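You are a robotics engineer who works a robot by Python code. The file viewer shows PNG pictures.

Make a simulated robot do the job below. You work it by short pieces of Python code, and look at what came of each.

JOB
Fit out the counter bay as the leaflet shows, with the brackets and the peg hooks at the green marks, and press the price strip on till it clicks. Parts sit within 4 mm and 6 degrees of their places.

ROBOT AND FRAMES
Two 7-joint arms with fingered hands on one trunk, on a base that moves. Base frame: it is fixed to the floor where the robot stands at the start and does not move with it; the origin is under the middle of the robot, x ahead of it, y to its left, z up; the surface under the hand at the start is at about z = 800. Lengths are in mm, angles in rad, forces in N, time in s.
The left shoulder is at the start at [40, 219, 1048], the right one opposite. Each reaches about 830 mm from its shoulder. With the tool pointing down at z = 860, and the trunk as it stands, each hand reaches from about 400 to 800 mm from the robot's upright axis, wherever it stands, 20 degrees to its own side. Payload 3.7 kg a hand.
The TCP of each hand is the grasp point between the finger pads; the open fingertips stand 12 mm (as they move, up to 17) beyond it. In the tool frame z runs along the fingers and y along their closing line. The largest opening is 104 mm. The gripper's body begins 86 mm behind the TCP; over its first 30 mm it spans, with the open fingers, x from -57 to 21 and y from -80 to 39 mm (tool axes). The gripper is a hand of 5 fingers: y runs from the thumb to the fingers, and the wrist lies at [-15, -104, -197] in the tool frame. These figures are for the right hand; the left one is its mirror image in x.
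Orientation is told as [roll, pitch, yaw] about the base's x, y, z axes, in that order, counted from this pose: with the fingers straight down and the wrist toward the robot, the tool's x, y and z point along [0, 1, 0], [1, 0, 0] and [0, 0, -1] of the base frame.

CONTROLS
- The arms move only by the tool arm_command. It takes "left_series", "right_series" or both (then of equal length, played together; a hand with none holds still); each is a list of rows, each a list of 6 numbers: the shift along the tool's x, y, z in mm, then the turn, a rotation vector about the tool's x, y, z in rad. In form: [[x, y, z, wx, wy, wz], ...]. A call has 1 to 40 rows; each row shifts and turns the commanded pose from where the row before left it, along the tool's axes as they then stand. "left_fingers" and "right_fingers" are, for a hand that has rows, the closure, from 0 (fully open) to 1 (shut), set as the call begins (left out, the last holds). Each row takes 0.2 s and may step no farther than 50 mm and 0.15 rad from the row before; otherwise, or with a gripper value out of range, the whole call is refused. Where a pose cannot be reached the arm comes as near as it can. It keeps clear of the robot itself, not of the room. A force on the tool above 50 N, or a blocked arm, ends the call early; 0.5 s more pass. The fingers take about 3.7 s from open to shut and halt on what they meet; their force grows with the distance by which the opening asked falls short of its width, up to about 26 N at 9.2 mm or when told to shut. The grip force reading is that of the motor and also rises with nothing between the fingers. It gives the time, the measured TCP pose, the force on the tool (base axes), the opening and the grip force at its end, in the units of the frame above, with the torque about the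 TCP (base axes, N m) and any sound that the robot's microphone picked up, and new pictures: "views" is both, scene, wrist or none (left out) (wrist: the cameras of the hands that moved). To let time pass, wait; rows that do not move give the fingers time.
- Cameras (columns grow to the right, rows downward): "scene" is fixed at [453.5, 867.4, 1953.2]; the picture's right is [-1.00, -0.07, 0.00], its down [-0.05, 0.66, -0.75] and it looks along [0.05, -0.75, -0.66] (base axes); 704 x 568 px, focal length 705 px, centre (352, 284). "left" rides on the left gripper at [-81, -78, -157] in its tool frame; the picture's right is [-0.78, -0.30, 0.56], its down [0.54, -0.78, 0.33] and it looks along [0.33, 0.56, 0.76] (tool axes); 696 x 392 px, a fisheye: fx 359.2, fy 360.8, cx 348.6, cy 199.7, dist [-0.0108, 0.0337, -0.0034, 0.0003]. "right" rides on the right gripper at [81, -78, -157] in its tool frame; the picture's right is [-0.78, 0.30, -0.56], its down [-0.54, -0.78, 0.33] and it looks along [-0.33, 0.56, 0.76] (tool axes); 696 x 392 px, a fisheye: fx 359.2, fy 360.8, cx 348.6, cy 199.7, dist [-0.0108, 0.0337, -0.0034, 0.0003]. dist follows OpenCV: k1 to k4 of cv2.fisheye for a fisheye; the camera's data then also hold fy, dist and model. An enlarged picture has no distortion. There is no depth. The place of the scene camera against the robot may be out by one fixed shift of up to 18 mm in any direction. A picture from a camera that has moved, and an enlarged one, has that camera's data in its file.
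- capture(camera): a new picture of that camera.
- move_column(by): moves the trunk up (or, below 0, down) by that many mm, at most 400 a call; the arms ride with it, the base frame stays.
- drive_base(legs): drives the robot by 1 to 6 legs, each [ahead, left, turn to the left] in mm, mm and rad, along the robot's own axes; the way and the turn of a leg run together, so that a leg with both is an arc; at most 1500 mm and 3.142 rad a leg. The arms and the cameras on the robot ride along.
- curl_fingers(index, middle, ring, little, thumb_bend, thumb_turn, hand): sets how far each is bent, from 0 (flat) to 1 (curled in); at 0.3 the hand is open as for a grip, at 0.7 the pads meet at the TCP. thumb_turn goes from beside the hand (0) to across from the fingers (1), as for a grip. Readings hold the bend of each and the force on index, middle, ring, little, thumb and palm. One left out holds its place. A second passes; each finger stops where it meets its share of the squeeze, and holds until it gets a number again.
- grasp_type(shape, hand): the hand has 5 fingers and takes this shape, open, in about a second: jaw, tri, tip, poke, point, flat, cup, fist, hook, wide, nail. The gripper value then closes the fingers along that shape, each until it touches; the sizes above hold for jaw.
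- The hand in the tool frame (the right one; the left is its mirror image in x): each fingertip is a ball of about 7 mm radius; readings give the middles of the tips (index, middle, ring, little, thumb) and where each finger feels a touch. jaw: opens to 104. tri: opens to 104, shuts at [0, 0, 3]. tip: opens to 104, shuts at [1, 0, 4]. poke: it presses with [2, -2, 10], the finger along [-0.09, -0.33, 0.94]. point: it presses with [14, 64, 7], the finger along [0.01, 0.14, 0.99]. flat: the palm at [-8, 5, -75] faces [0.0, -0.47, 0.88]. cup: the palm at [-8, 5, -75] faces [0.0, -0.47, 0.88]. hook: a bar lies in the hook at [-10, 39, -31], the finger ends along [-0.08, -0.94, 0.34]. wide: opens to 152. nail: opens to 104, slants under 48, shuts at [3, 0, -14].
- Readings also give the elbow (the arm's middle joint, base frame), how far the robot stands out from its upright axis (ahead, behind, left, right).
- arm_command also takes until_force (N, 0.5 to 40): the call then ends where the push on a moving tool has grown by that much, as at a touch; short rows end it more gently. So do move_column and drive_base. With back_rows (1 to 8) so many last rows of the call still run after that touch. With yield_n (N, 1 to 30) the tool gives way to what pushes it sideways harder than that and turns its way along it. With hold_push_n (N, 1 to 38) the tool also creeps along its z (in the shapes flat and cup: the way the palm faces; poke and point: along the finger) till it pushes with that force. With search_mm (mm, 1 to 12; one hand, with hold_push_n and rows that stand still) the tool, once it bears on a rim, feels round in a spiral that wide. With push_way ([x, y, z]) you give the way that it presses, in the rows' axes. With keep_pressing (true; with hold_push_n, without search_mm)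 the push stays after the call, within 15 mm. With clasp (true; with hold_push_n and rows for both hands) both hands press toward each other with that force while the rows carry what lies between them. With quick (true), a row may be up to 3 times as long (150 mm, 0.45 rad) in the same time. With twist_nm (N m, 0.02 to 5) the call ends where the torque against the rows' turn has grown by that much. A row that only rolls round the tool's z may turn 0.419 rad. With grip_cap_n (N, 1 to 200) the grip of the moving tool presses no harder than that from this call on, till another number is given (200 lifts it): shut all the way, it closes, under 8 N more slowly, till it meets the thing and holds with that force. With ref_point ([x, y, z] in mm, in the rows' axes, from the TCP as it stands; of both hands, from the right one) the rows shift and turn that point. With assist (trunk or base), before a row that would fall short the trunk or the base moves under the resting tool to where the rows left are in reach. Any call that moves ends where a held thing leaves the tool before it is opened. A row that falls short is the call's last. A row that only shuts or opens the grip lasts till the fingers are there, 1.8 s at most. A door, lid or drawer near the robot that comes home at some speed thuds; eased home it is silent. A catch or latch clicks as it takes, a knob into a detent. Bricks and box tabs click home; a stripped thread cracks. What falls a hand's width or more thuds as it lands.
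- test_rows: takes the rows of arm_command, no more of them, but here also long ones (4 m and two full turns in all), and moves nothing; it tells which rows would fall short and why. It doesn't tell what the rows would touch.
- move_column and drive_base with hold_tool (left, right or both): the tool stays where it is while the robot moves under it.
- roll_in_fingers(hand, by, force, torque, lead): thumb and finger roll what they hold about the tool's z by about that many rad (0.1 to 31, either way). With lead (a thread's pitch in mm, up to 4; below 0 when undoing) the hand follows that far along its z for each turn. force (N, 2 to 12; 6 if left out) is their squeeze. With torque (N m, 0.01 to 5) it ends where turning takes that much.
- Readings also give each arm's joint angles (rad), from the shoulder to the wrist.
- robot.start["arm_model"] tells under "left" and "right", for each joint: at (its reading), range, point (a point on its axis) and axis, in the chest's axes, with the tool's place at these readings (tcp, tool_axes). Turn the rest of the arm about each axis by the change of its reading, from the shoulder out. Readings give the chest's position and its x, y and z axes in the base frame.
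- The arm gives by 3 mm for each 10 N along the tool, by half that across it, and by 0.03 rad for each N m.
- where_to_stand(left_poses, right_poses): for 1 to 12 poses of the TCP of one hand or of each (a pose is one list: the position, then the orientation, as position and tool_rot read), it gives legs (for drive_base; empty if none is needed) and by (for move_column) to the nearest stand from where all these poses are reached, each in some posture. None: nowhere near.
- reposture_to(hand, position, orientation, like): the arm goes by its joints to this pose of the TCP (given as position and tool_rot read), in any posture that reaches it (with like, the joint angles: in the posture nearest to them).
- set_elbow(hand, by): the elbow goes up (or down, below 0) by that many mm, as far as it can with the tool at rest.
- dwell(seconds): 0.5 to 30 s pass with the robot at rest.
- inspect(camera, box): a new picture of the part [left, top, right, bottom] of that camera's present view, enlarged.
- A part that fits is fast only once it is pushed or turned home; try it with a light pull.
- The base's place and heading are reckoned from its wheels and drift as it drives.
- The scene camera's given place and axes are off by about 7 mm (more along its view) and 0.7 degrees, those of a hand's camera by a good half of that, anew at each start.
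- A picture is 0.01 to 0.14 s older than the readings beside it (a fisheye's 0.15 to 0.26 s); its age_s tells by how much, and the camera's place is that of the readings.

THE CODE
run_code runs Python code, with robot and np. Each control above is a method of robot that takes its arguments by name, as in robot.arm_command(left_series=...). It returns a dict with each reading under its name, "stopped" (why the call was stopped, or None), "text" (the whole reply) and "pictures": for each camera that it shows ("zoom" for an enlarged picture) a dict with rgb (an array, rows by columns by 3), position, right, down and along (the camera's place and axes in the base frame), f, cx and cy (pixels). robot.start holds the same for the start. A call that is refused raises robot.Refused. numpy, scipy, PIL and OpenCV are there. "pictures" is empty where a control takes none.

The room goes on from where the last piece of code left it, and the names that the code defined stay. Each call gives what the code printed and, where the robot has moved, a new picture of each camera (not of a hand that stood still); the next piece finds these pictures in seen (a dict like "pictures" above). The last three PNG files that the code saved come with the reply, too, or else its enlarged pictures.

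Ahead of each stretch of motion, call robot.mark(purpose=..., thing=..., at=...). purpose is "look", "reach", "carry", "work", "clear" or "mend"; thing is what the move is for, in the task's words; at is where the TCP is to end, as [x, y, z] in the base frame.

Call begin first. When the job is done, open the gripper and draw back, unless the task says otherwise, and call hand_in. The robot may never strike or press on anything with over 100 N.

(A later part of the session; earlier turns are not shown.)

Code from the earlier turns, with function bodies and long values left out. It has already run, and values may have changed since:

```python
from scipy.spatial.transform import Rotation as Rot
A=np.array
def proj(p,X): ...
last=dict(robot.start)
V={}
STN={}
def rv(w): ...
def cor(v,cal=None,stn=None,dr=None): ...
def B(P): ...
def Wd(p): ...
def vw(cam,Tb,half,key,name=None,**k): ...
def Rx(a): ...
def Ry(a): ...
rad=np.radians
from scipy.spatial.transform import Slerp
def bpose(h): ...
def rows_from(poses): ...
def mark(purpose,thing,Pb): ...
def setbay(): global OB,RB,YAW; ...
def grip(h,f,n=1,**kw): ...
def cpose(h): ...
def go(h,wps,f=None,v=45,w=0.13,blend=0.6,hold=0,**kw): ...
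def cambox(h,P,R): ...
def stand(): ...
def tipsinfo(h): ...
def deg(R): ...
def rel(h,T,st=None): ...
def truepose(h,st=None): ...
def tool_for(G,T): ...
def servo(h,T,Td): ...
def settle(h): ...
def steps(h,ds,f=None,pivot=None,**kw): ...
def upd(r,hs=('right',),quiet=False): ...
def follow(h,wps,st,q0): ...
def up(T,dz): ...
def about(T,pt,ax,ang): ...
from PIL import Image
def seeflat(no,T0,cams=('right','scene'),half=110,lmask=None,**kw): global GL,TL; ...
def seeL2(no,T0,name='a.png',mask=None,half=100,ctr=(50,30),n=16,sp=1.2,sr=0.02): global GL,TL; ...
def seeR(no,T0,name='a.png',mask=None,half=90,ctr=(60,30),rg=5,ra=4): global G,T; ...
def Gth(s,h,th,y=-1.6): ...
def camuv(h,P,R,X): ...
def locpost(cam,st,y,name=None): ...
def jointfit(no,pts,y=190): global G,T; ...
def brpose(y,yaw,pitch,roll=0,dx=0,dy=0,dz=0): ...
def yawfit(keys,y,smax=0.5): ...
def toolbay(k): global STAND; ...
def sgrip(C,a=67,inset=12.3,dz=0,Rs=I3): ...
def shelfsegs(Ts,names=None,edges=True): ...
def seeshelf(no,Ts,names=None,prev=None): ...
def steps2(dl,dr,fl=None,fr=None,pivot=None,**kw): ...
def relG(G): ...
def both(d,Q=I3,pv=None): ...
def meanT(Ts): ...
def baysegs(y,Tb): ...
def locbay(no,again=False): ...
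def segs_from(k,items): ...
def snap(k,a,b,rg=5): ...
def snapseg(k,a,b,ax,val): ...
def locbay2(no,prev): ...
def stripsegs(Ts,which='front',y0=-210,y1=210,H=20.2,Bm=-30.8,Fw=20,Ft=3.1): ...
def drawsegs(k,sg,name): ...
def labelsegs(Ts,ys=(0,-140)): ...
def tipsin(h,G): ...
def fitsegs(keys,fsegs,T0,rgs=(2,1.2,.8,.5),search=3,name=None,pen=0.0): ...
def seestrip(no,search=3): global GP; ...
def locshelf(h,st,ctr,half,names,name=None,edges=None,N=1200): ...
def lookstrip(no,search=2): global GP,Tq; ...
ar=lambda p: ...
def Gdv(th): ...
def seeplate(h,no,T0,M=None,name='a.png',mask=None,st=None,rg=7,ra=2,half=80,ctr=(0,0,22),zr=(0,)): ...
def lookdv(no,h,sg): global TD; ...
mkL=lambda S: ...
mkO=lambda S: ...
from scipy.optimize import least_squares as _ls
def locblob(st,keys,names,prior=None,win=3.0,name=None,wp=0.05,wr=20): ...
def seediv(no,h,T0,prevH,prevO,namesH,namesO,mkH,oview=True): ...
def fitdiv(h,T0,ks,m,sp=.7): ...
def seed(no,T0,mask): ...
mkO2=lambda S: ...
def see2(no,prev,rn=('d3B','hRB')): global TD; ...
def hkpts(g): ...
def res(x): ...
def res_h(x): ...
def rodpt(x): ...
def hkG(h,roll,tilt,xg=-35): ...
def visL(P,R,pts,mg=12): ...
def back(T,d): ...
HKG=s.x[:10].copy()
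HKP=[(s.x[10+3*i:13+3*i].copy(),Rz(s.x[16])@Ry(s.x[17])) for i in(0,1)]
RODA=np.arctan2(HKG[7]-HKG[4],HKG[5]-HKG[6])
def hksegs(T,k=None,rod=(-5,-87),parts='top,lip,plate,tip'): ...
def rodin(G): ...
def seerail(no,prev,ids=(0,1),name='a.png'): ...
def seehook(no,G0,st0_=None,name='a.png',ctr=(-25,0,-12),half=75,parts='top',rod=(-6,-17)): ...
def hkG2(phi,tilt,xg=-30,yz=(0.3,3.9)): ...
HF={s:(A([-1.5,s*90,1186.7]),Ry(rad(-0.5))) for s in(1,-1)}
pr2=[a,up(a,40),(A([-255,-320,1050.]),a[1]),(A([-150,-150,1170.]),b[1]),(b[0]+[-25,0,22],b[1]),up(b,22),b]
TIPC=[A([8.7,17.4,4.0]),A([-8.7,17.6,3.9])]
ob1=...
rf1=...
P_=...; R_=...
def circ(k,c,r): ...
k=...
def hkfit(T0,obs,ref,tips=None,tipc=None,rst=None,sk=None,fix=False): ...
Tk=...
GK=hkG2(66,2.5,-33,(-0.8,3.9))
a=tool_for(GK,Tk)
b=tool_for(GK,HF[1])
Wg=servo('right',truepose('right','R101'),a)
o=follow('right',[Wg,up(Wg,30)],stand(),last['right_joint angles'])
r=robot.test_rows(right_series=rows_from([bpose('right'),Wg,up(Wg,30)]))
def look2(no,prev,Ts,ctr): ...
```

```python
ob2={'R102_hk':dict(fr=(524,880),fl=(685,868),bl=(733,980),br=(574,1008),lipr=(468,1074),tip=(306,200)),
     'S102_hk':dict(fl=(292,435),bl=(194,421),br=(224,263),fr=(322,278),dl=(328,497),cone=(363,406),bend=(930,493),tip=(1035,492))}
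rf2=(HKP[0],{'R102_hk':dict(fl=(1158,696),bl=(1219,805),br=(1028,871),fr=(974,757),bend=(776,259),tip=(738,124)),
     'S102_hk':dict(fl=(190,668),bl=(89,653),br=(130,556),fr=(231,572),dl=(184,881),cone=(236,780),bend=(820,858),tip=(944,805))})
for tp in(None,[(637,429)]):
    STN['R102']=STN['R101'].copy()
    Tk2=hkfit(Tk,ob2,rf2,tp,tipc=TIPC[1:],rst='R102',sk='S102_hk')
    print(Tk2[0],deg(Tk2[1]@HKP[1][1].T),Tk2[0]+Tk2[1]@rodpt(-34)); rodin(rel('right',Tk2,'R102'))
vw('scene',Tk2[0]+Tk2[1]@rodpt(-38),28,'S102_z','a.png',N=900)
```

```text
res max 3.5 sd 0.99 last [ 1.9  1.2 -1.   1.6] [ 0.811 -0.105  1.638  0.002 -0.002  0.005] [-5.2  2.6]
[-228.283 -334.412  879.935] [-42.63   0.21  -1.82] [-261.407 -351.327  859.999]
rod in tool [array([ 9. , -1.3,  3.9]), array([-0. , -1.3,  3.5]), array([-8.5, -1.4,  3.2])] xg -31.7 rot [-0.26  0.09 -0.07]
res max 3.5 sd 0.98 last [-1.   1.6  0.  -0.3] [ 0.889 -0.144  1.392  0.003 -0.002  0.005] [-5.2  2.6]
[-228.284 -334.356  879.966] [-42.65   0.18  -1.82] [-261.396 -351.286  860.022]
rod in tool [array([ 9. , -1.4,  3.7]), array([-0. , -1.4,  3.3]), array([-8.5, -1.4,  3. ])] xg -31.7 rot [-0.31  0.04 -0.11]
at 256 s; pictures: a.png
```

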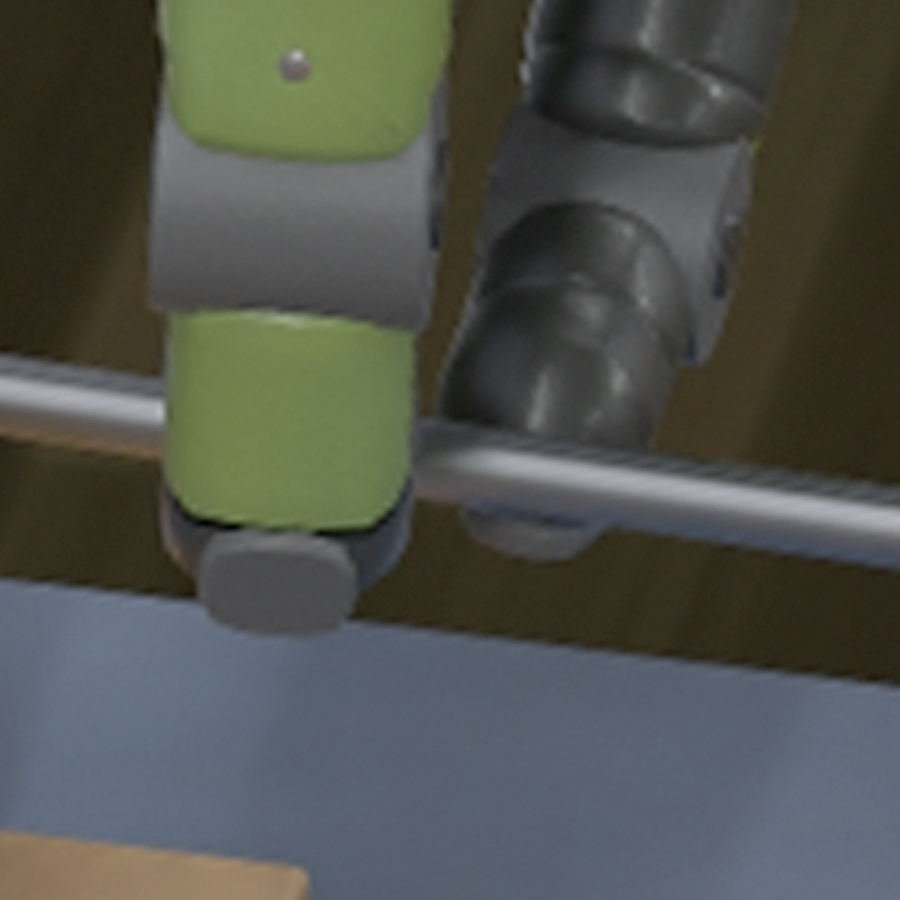

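```python
r=grip('right',1.0,grip_cap_n=10); tipsinfo('right'); Tk=Tk2
look2(103,102,[HKP[0],Tk],HKP[1][0]+[-28,15,-15])
```

```text
t 257.4 stopped:  
  right P [-260.6 -354.   862. ] F [-0.1 -0.2  0.2] T [-0.    0.01  0.01] w 0.0 g 9.7 ff [0.0, 0.0, 0.1, 0.1, 0.0, 0.0]
  tips [[9.2, 2.5, 3.7], [-9.4, 4.9, 2.8], [-24.7, -7.0, -57.9], [-35.9, -8.0, -62.8], [-0.6, -3.6, 1.4]] bend [0.7, 0.71, 0.96, 0.97, 0.7, 1.0]
at 257 s; pictures: scene, right, a.png, b.png
```

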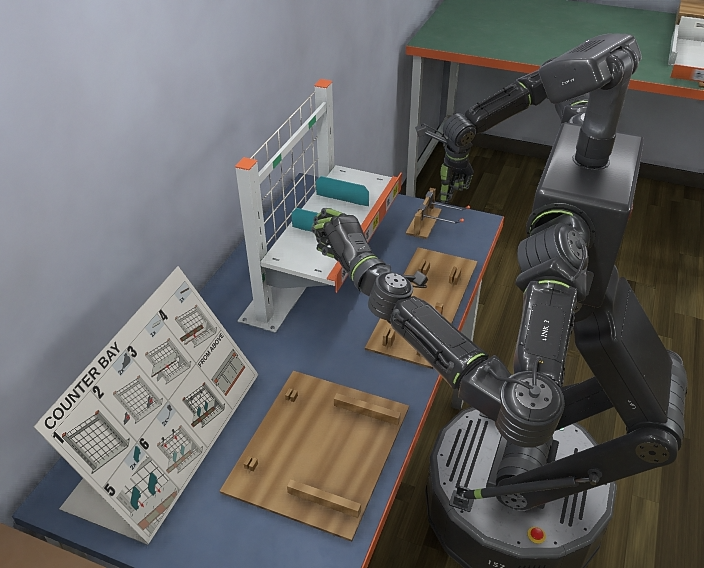

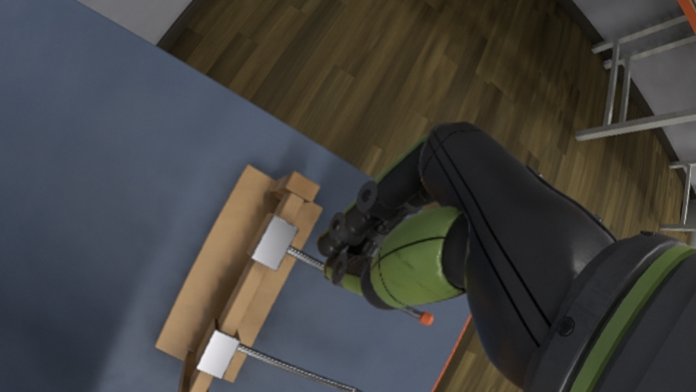

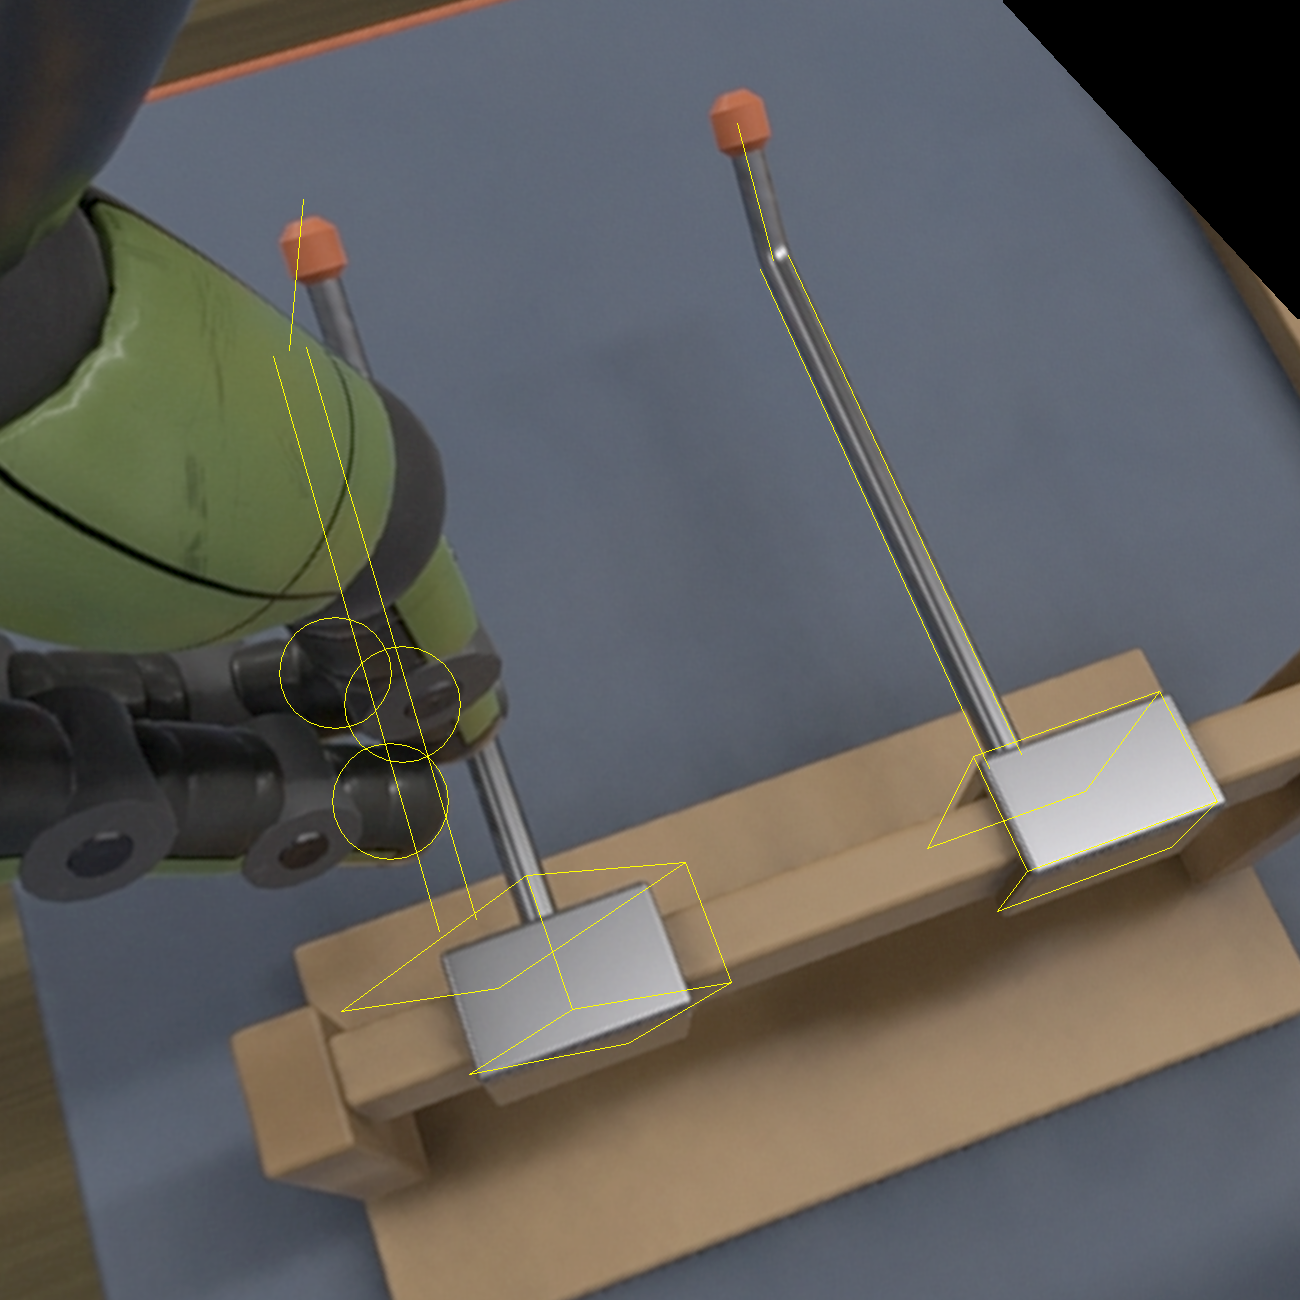

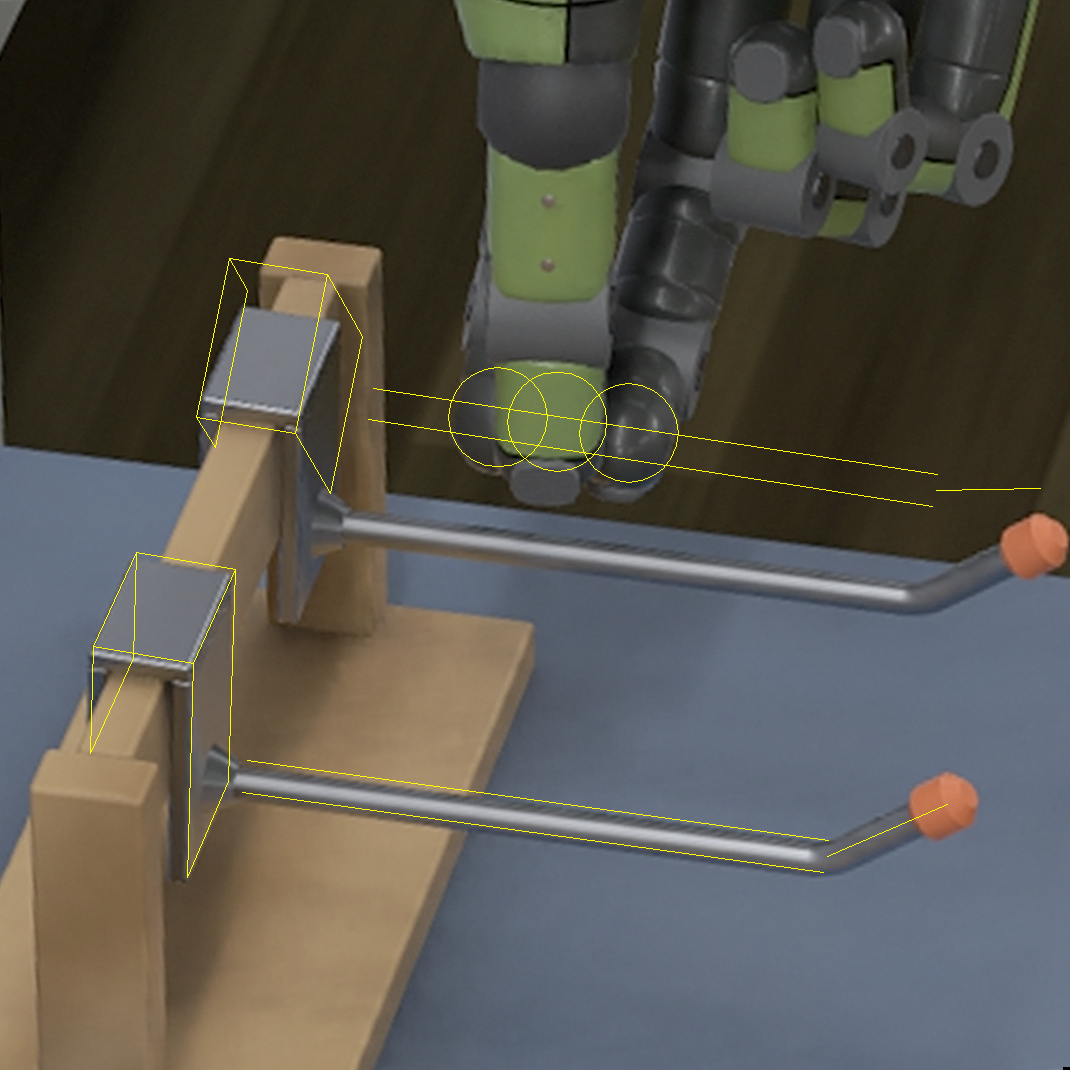

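```python
SN=dict(fl=(190,668),bl=(89,653),br=(130,556),fr=(231,572),dl=(184,881),cone=(236,780),bend=(820,858),tip=(944,805))
SFar=dict(fl=(300,411),bl=(200,397),br=(244,305),fr=(341,320),dl=(291,623),cone=(345,523),bend=(915,599),tip=(1035,546))
ob3={'R103_hk':dict(fr=(441,952),fl=(645,882),bl=(691,999),br=(480,1076),tip=(313,248)),'S103_hk':SFar}
rf3=(HKP[0],{'R103_hk':dict(fl=(1165,697),bl=(1225,805),br=(1035,871),fr=(980,757),bend=(778,256),tip=(741,121)),'S103_hk':SN})
CTR=HKP[1][0]+[-28,15,-15]
Tk=hkfit(HKP[1],ob3,rf3,None,rst='R103',sk='S103_hk'); print(Tk[0],deg(Tk[1]@HKP[1][1].T),Tk[0]+Tk[1]@rodpt(-34)); rodin(rel('right',Tk,'R103'))
GK=hkG2(60,2.5,-31,(-0.2,3.6)); a=tool_for(GK,Tk); Wg=servo('right',truepose('right','R103'),a); print(Wg[0])
Cr=cpose('right'); Rm_=Slerp([0,1],Rot.from_matrix([Cr[1],Wg[1]]))(0.65).as_matrix(); rp=Wg[0]+Wg[1]@[0,0,3.6]
mark('reach','peg hook',Wg[0]); go('right',[(rp-Rm_@[0,0,19],Rm_),Wg],f=0.82,v=6,w=0.1); look2(104,101,[HKP[0],Tk],CTR); tipsinfo('right')
```

```text
res max 3.4 sd 0.92 last [ 1.9  1.2 -1.   1.6] [-0.154 -0.313  0.79   0.003 -0.005  0.004] [-5.1  2.7]
[-227.995 -342.818  872.903] [-0.34 -0.07  0.18] [-260.716 -342.93   846.256]
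rod in tool [array([ 9. , -4.5, 19.4]), array([ 0. , -4.3, 18.8]), array([-8.5, -4.1, 18.3])] xg -31.8 rot [42.    0.   -0.12]
[-258.619 -345.236  848.13 ]
t 259.6 stopped:  
  right P [-258.7 -347.4  848.8] F [ 0.9 -0.1 -0.1] T [-0.    0.01 -0.02] w 19.0 g 0.0 ff [0.1, 0.0, 0.0, 0.0, 0.0, 0.0]
  rows 9 rest [-259.6 -346.9  848. ] err [-1.  -1.6 -0.1] [ 0.  0. -3.]
  tips [[9.3, 17.6, 3.9], [-8.9, 15.9, 4.4], [-24.9, -6.1, -55.3], [-36.4, -7.9, -62.4], [0.5, -18.6, 2.3]] bend [0.63, 0.63, 0.95, 0.96, 0.63, 1.0]
at 260 s; pictures: scene, right, a.png, b.png
```

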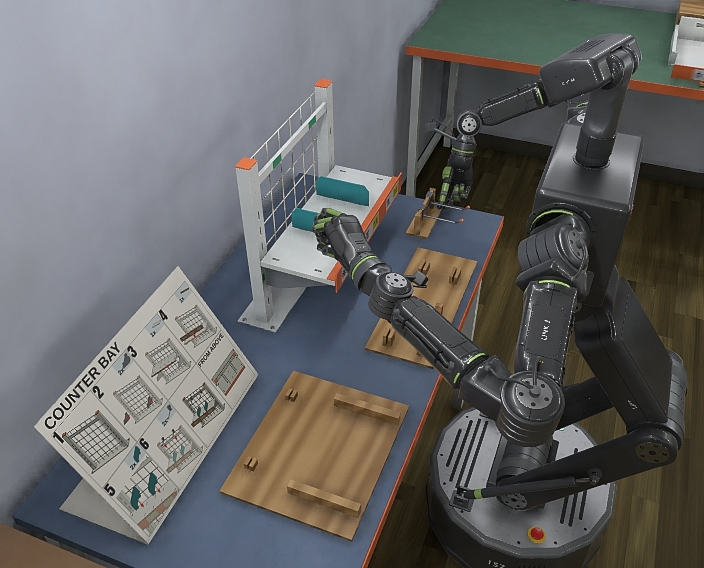

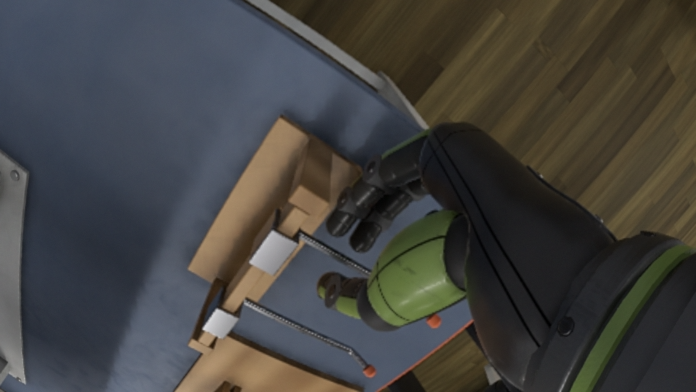

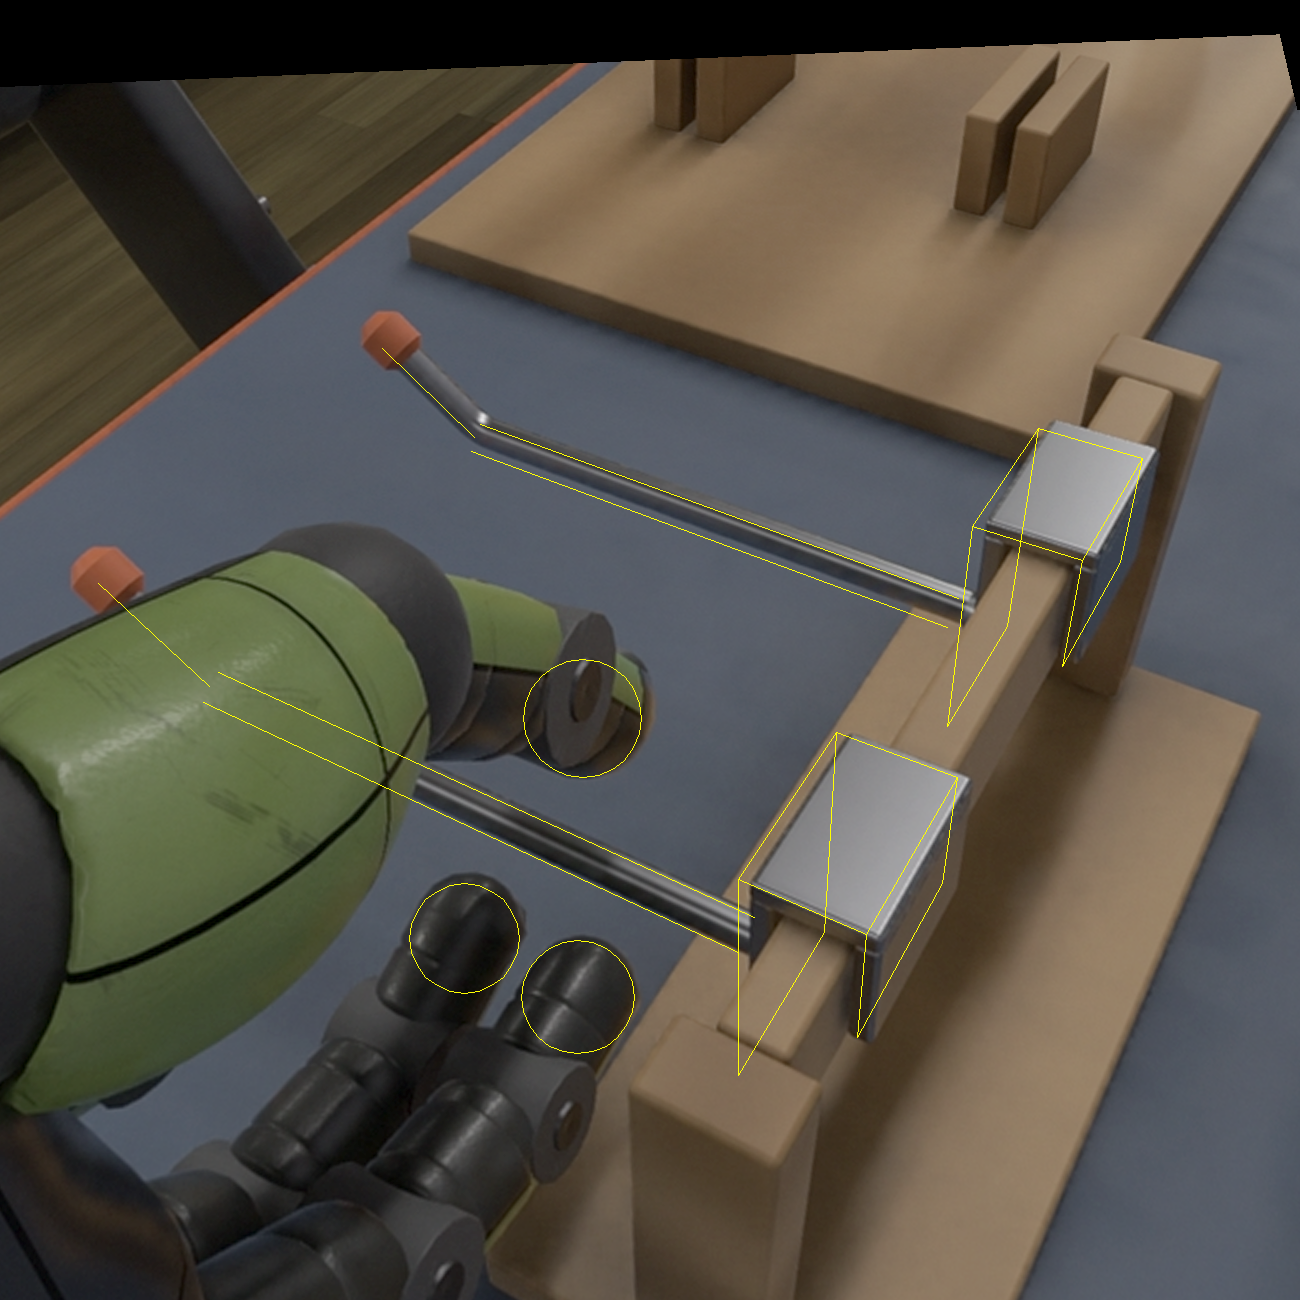

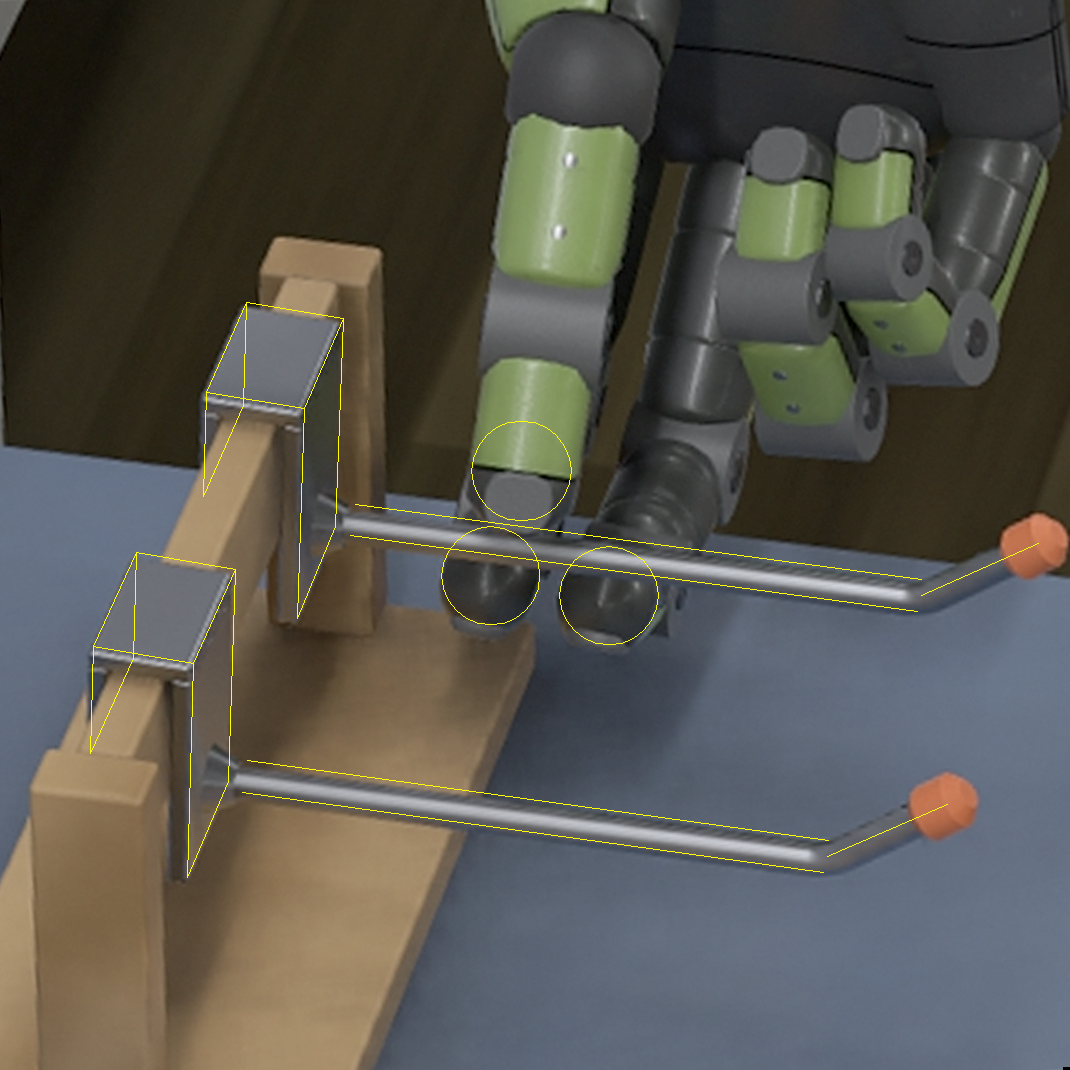

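```python
TIPC=[A([8.7,16.8,4.0]),A([-8.7,16.8,3.9])]
ob4={'R104_hk':dict(fl=(846,733),bl=(970,778),br=(878,938),fr=(750,884),tip=(107,580)),'S104_hk':SFar}
rf4=(HKP[0],{'R104_hk':dict(fl=(1053,420),bl=(1158,450),br=(1098,555),fr=(985,520),bend=(481,430),tip=(390,340)),'S104_hk':SN})
for tp in(None,[(487,580),(607,598)]):
    STN['R104']=STN['R101'].copy()
    Tk2=hkfit(Tk,ob4,rf4,tp,rst='R104',sk='S104_hk'); print(Tk2[0],deg(Tk2[1]@HKP[1][1].T),Tk2[0]+Tk2[1]@rodpt(-34)); rodin(rel('right',Tk2,'R104'))
P_,R_=truepose('right','R104')
for k,n in(('R104_hk','a.png'),): drawsegs(k,hksegs(HKP[0],k)+hksegs(Tk2,k)+sum([circ(k,P_+R_@c,7) for c in TIPC+[A([0.2,-17.4,2.6])]],[]),n)
```

```text
res max 2.0 sd 0.77 last [ 1.8  1.1 -1.1  1.5] [ 0.606  0.206  0.563 -0.003  0.     0.006] [-5.3  2.5]
[-227.928 -343.372  872.556] [-0.02 -0.02  0.05] [-260.671 -343.262  845.935]
rod in tool [array([ 9. , -0.2,  5. ]), array([ 0. , -0.2,  4.7]), array([-8.5, -0.1,  4.4])] xg -32.7 rot [ 0.82 -0.36 -0.28]
res max 3.5 sd 0.93 last [ 3.5 -0.1  2.5  0.6] [ 0.425 -0.136  1.24  -0.004 -0.001  0.006] [-5.5  2.5]
[-227.915 -343.438  872.504] [ 0.06 -0.01  0.1 ] [-260.664 -343.319  845.891]
rod in tool [array([9. , 0. , 5.7]), array([0. , 0.1, 5.4]), array([-8.5,  0.1,  5. ])] xg -32.4 rot [ 0.96 -0.25 -0.21]
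at 260 s; pictures: a.png
```

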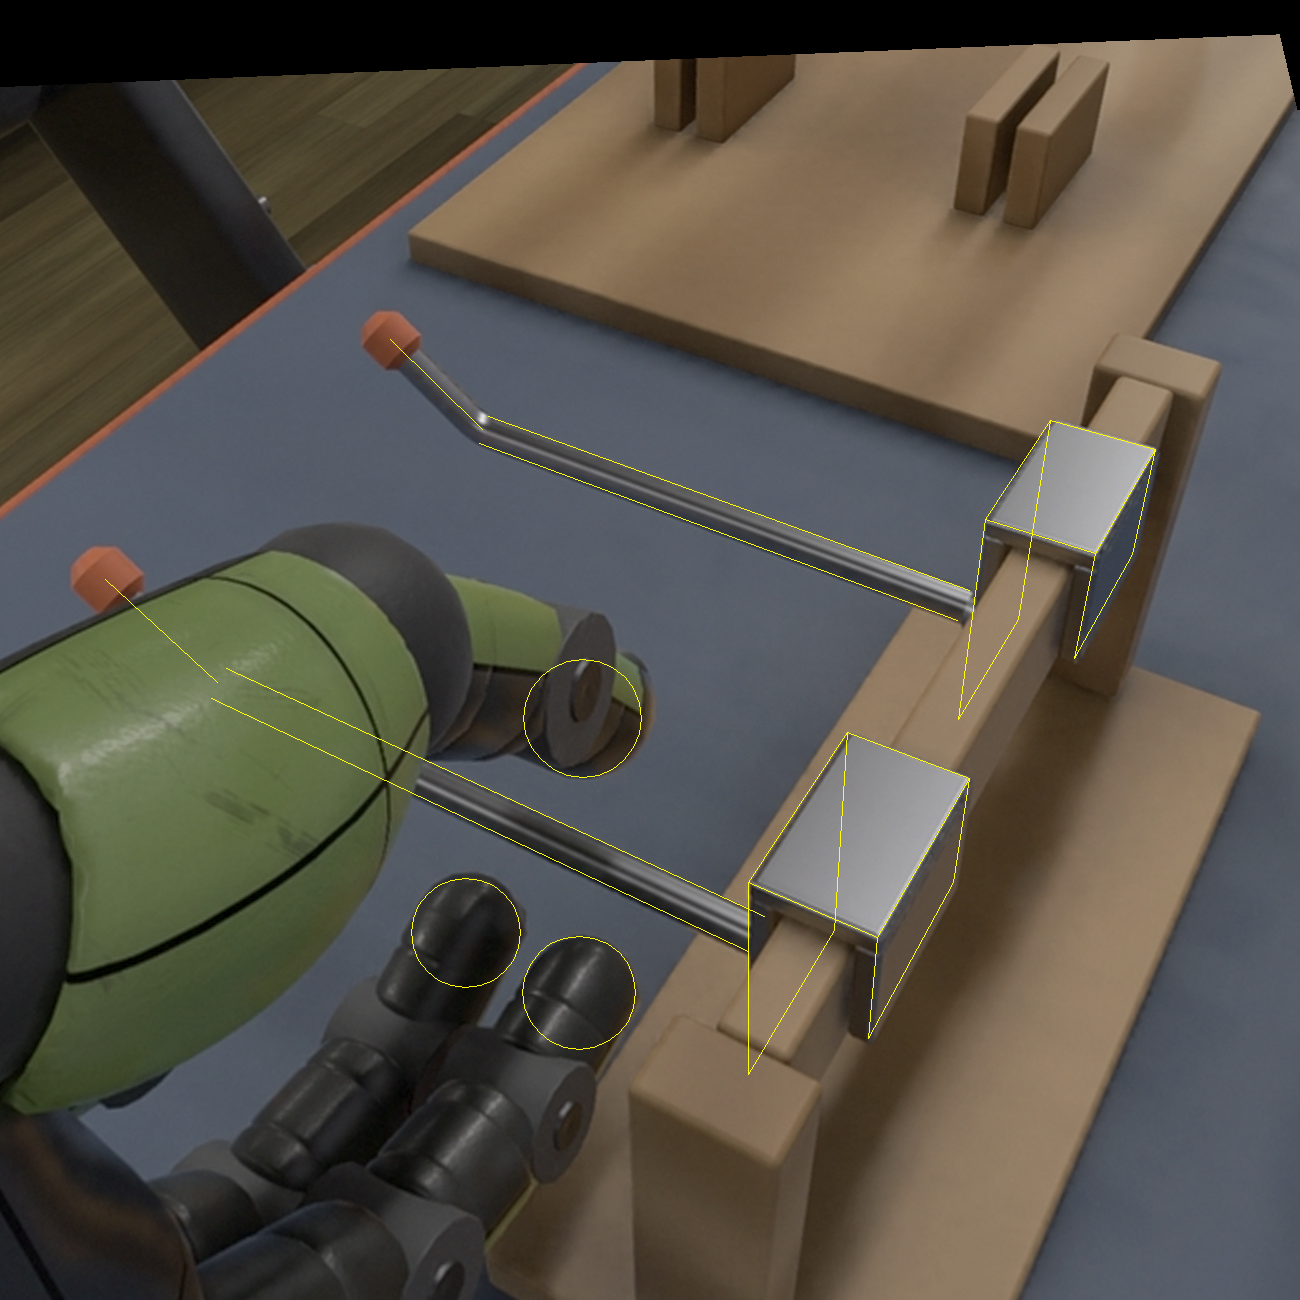

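```python
Tk=Tk2; r=grip('right',1.0,grip_cap_n=7); tipsinfo('right')
look2(105,104,[HKP[0],Tk],CTR)
```

```text
t 261.1 stopped:  {'right_touch': [[9.5, 1.9, 6.6], [-9.0, 0.9, 4.8], None, None, [-0.1, -2.3, 5.3]]}
  right P [-258.4 -347.4  849.1] F [ 0.2 -0.1  0.2] T [0.03 0.02 0.02] w 1.3 g 6.6 ff [3.3, 3.2, 0.0, 0.0, 6.4, 0.1]
  tips [[8.8, 6.4, 4.4], [-9.2, 6.9, 4.6], [-24.7, -7.1, -60.3], [-35.6, -6.9, -65.8], [-0.1, -7.4, 3.6]] bend [0.7, 0.7, 0.98, 0.99, 0.69, 1.0]
at 261 s; pictures: scene, right, a.png, b.png
```

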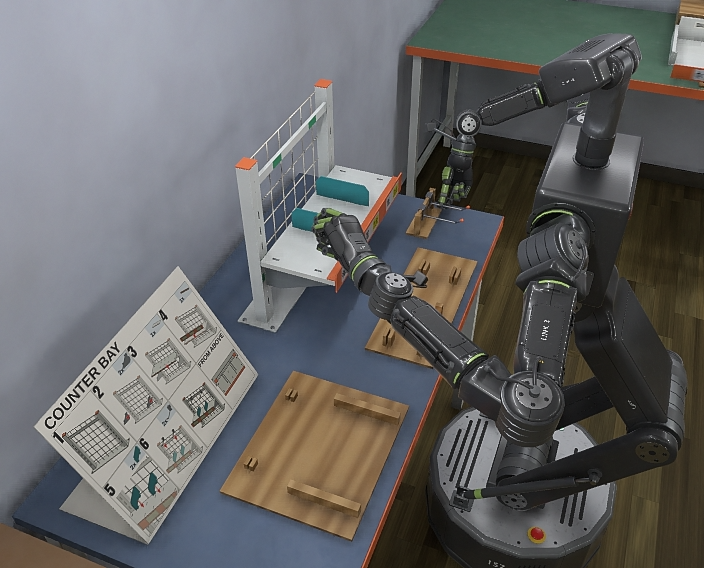

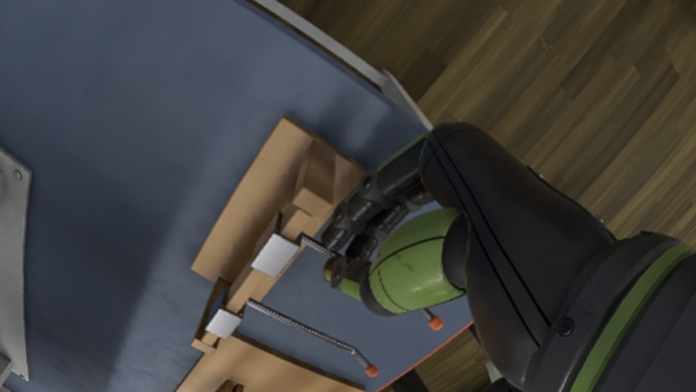

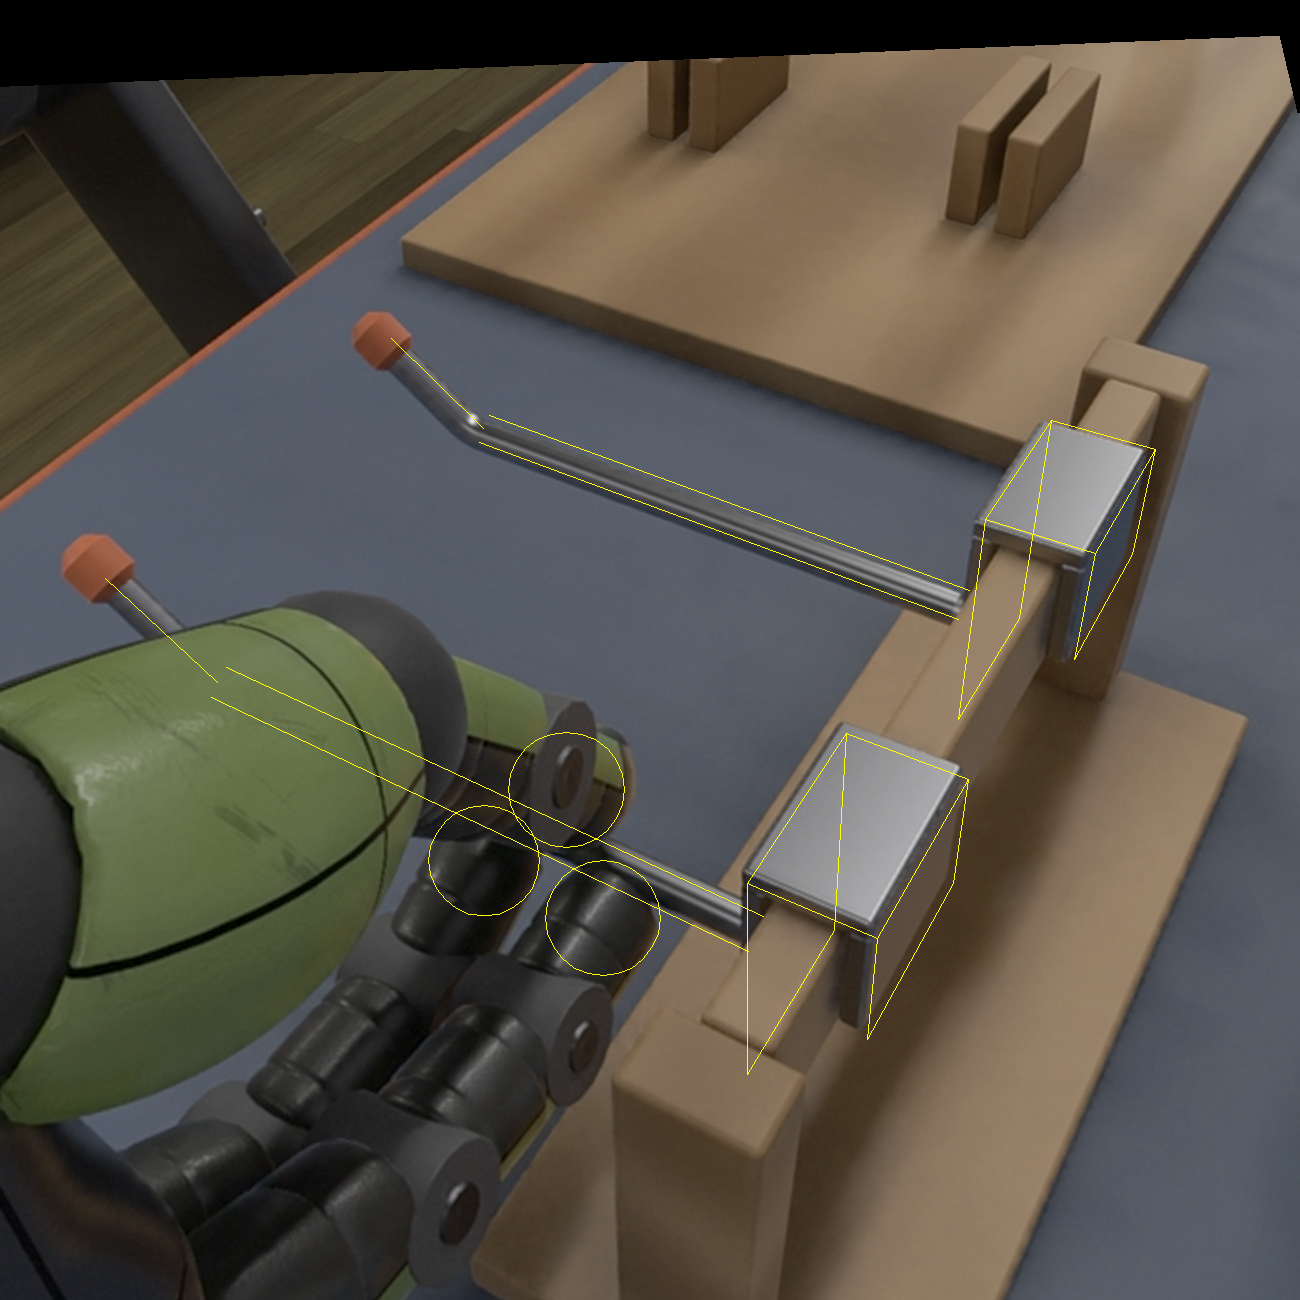

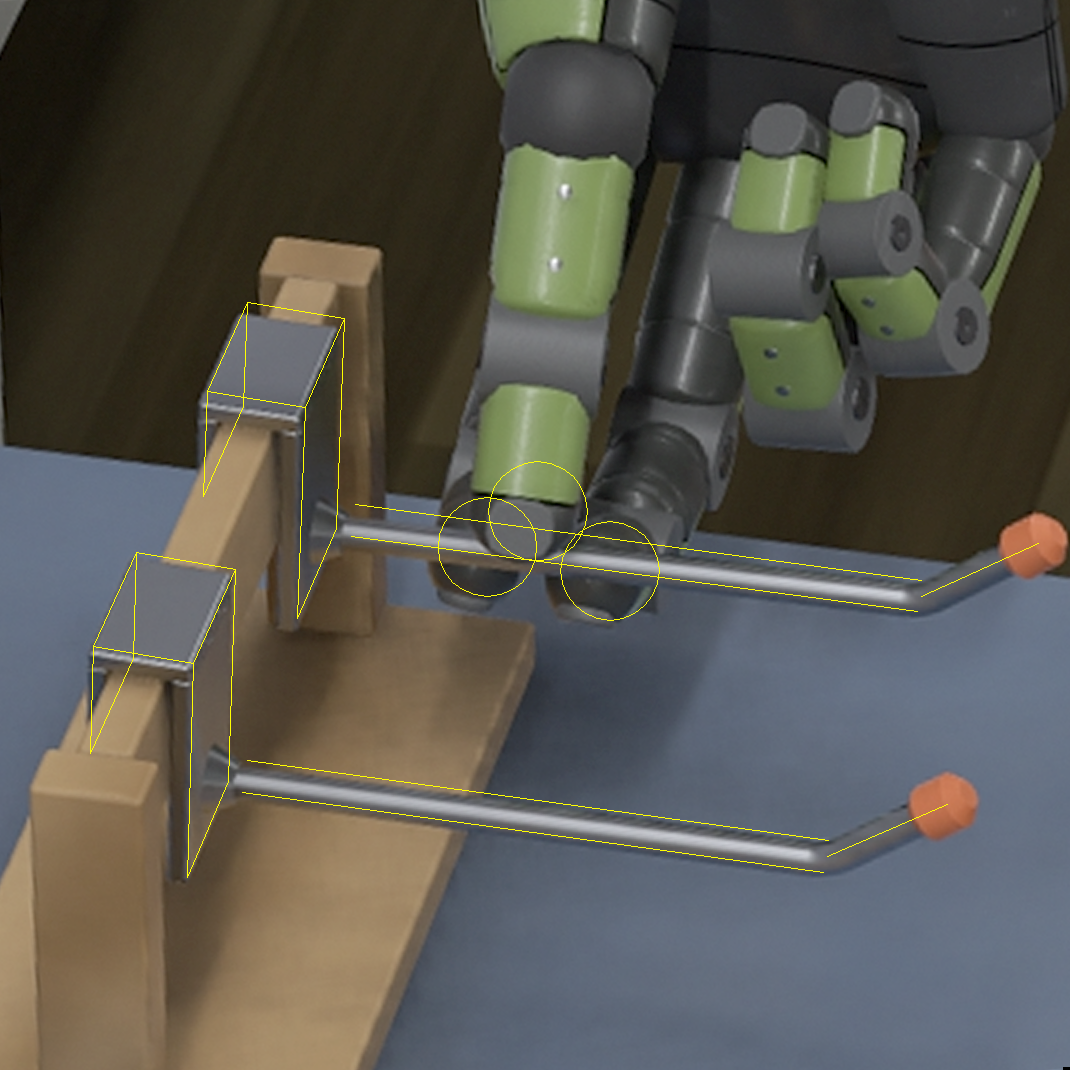

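```python
def rawR():
    return robot.inspect(camera='right',box=[235,205,455,345])['pictures']['zoom']['rgb']
ims=[rawR()]
mark('carry','peg hook',tool_for(GK,HF[1])[0])
steps('right',[[0,0,2]]*2); tipsinfo('right'); ims.append(rawR())
r=upd(robot.dwell(seconds=1.0),('right',)); tipsinfo('right'); ims.append(rawR())
Image.fromarray(np.vstack(ims)).save('a.png'); print(ims[0].shape)
```

```text
t 262.0 stopped:  
  right P [-259.3 -346.5  852.2] F [ 0.2 -0.3  0. ] T [0.01 0.01 0.01] w 1.3 g 6.6 ff [0.1, 0.0, 0.1, 0.0, 0.0, 0.0]
  rest [-260.7 -346.3  850.9] cmd [-258.6 -345.2  852.1]
  tips [[8.5, 5.4, 2.0], [-9.1, 4.2, 2.6], [-24.4, -5.4, -65.2], [-37.0, -5.2, -71.8], [0.2, -3.7, 1.9]] bend [0.71, 0.71, 1.0, 1.0, 0.72, 1.0]
t 263.0 stopped:  
  right P [-259.3 -346.5  852.2] F [ 0.  -0.2 -0.1] T [-0.    0.01  0.03] w 1.3 g 6.7 ff [0.0, 0.1, 0.0, 0.0, 0.0, 0.0]
  tips [[8.5, 5.4, 2.0], [-9.1, 4.2, 2.6], [-25.3, -4.4, -66.0], [-37.0, -5.2, -71.8], [0.2, -3.7, 1.9]] bend [0.71, 0.71, 1.0, 1.0, 0.72, 1.0]
(696, 696, 3)
at 263 s; pictures: scene, right
```

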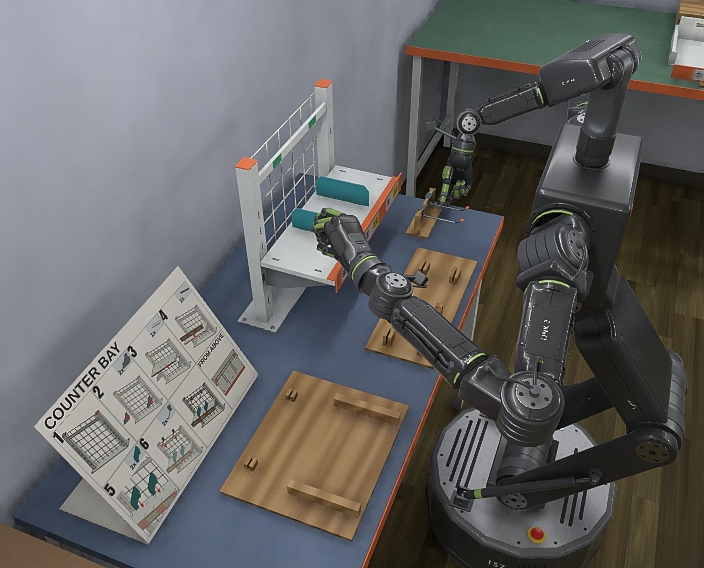

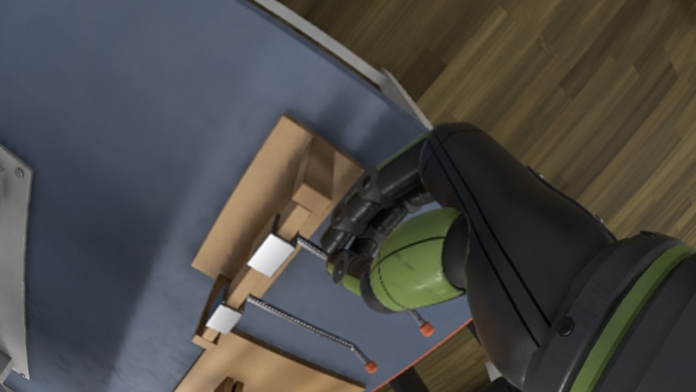

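```python
Cr=cpose('right'); mark('mend','peg hook',Cr[0]+[0,-12,30])
go('right',[(Cr[0]+[0,-8,6],Cr[1]),(Cr[0]+[0,-12,30],Cr[1])],v=12)
r=upd(robot.grasp_type(shape='nail',hand='right'),('right',)); tipsinfo('right')
look2(106,104,[HKP[0],Tk],CTR+[0,-10,15])
```

```text
t 264.5 stopped:  
  right P [-257.8 -359.1  880.9] F [ 0.8 -0.3  0.6] T [-0.01  0.02 -0.02] w 0.2 g 3.4 ff [0.0, 0.0, 0.1, 0.0, 0.0, 0.0]
  rows 5 rest [-260.3 -358.6  880.1] err [-1.7 -1.4 -2. ] [-3.  0. -3.]
t 265.4 stopped:  
  right P [-257.9 -358.9  880.5] F [0.9 0.4 0. ] T [-0.02  0.03 -0.02] w 92.3 g 0.1 ff [0.0, 0.1, 0.0, 0.1, 0.1, 0.1]
  tips [[0.9, 57.8, 2.7], [-8.7, -4.8, -43.4], [-25.4, -8.1, -57.2], [-36.7, -7.1, -63.5], [0.0, -54.7, 2.5]] bend [0.32, 0.92, 0.96, 0.98, 0.35, 0.98]
at 265 s; pictures: scene, right, a.png, b.png
```

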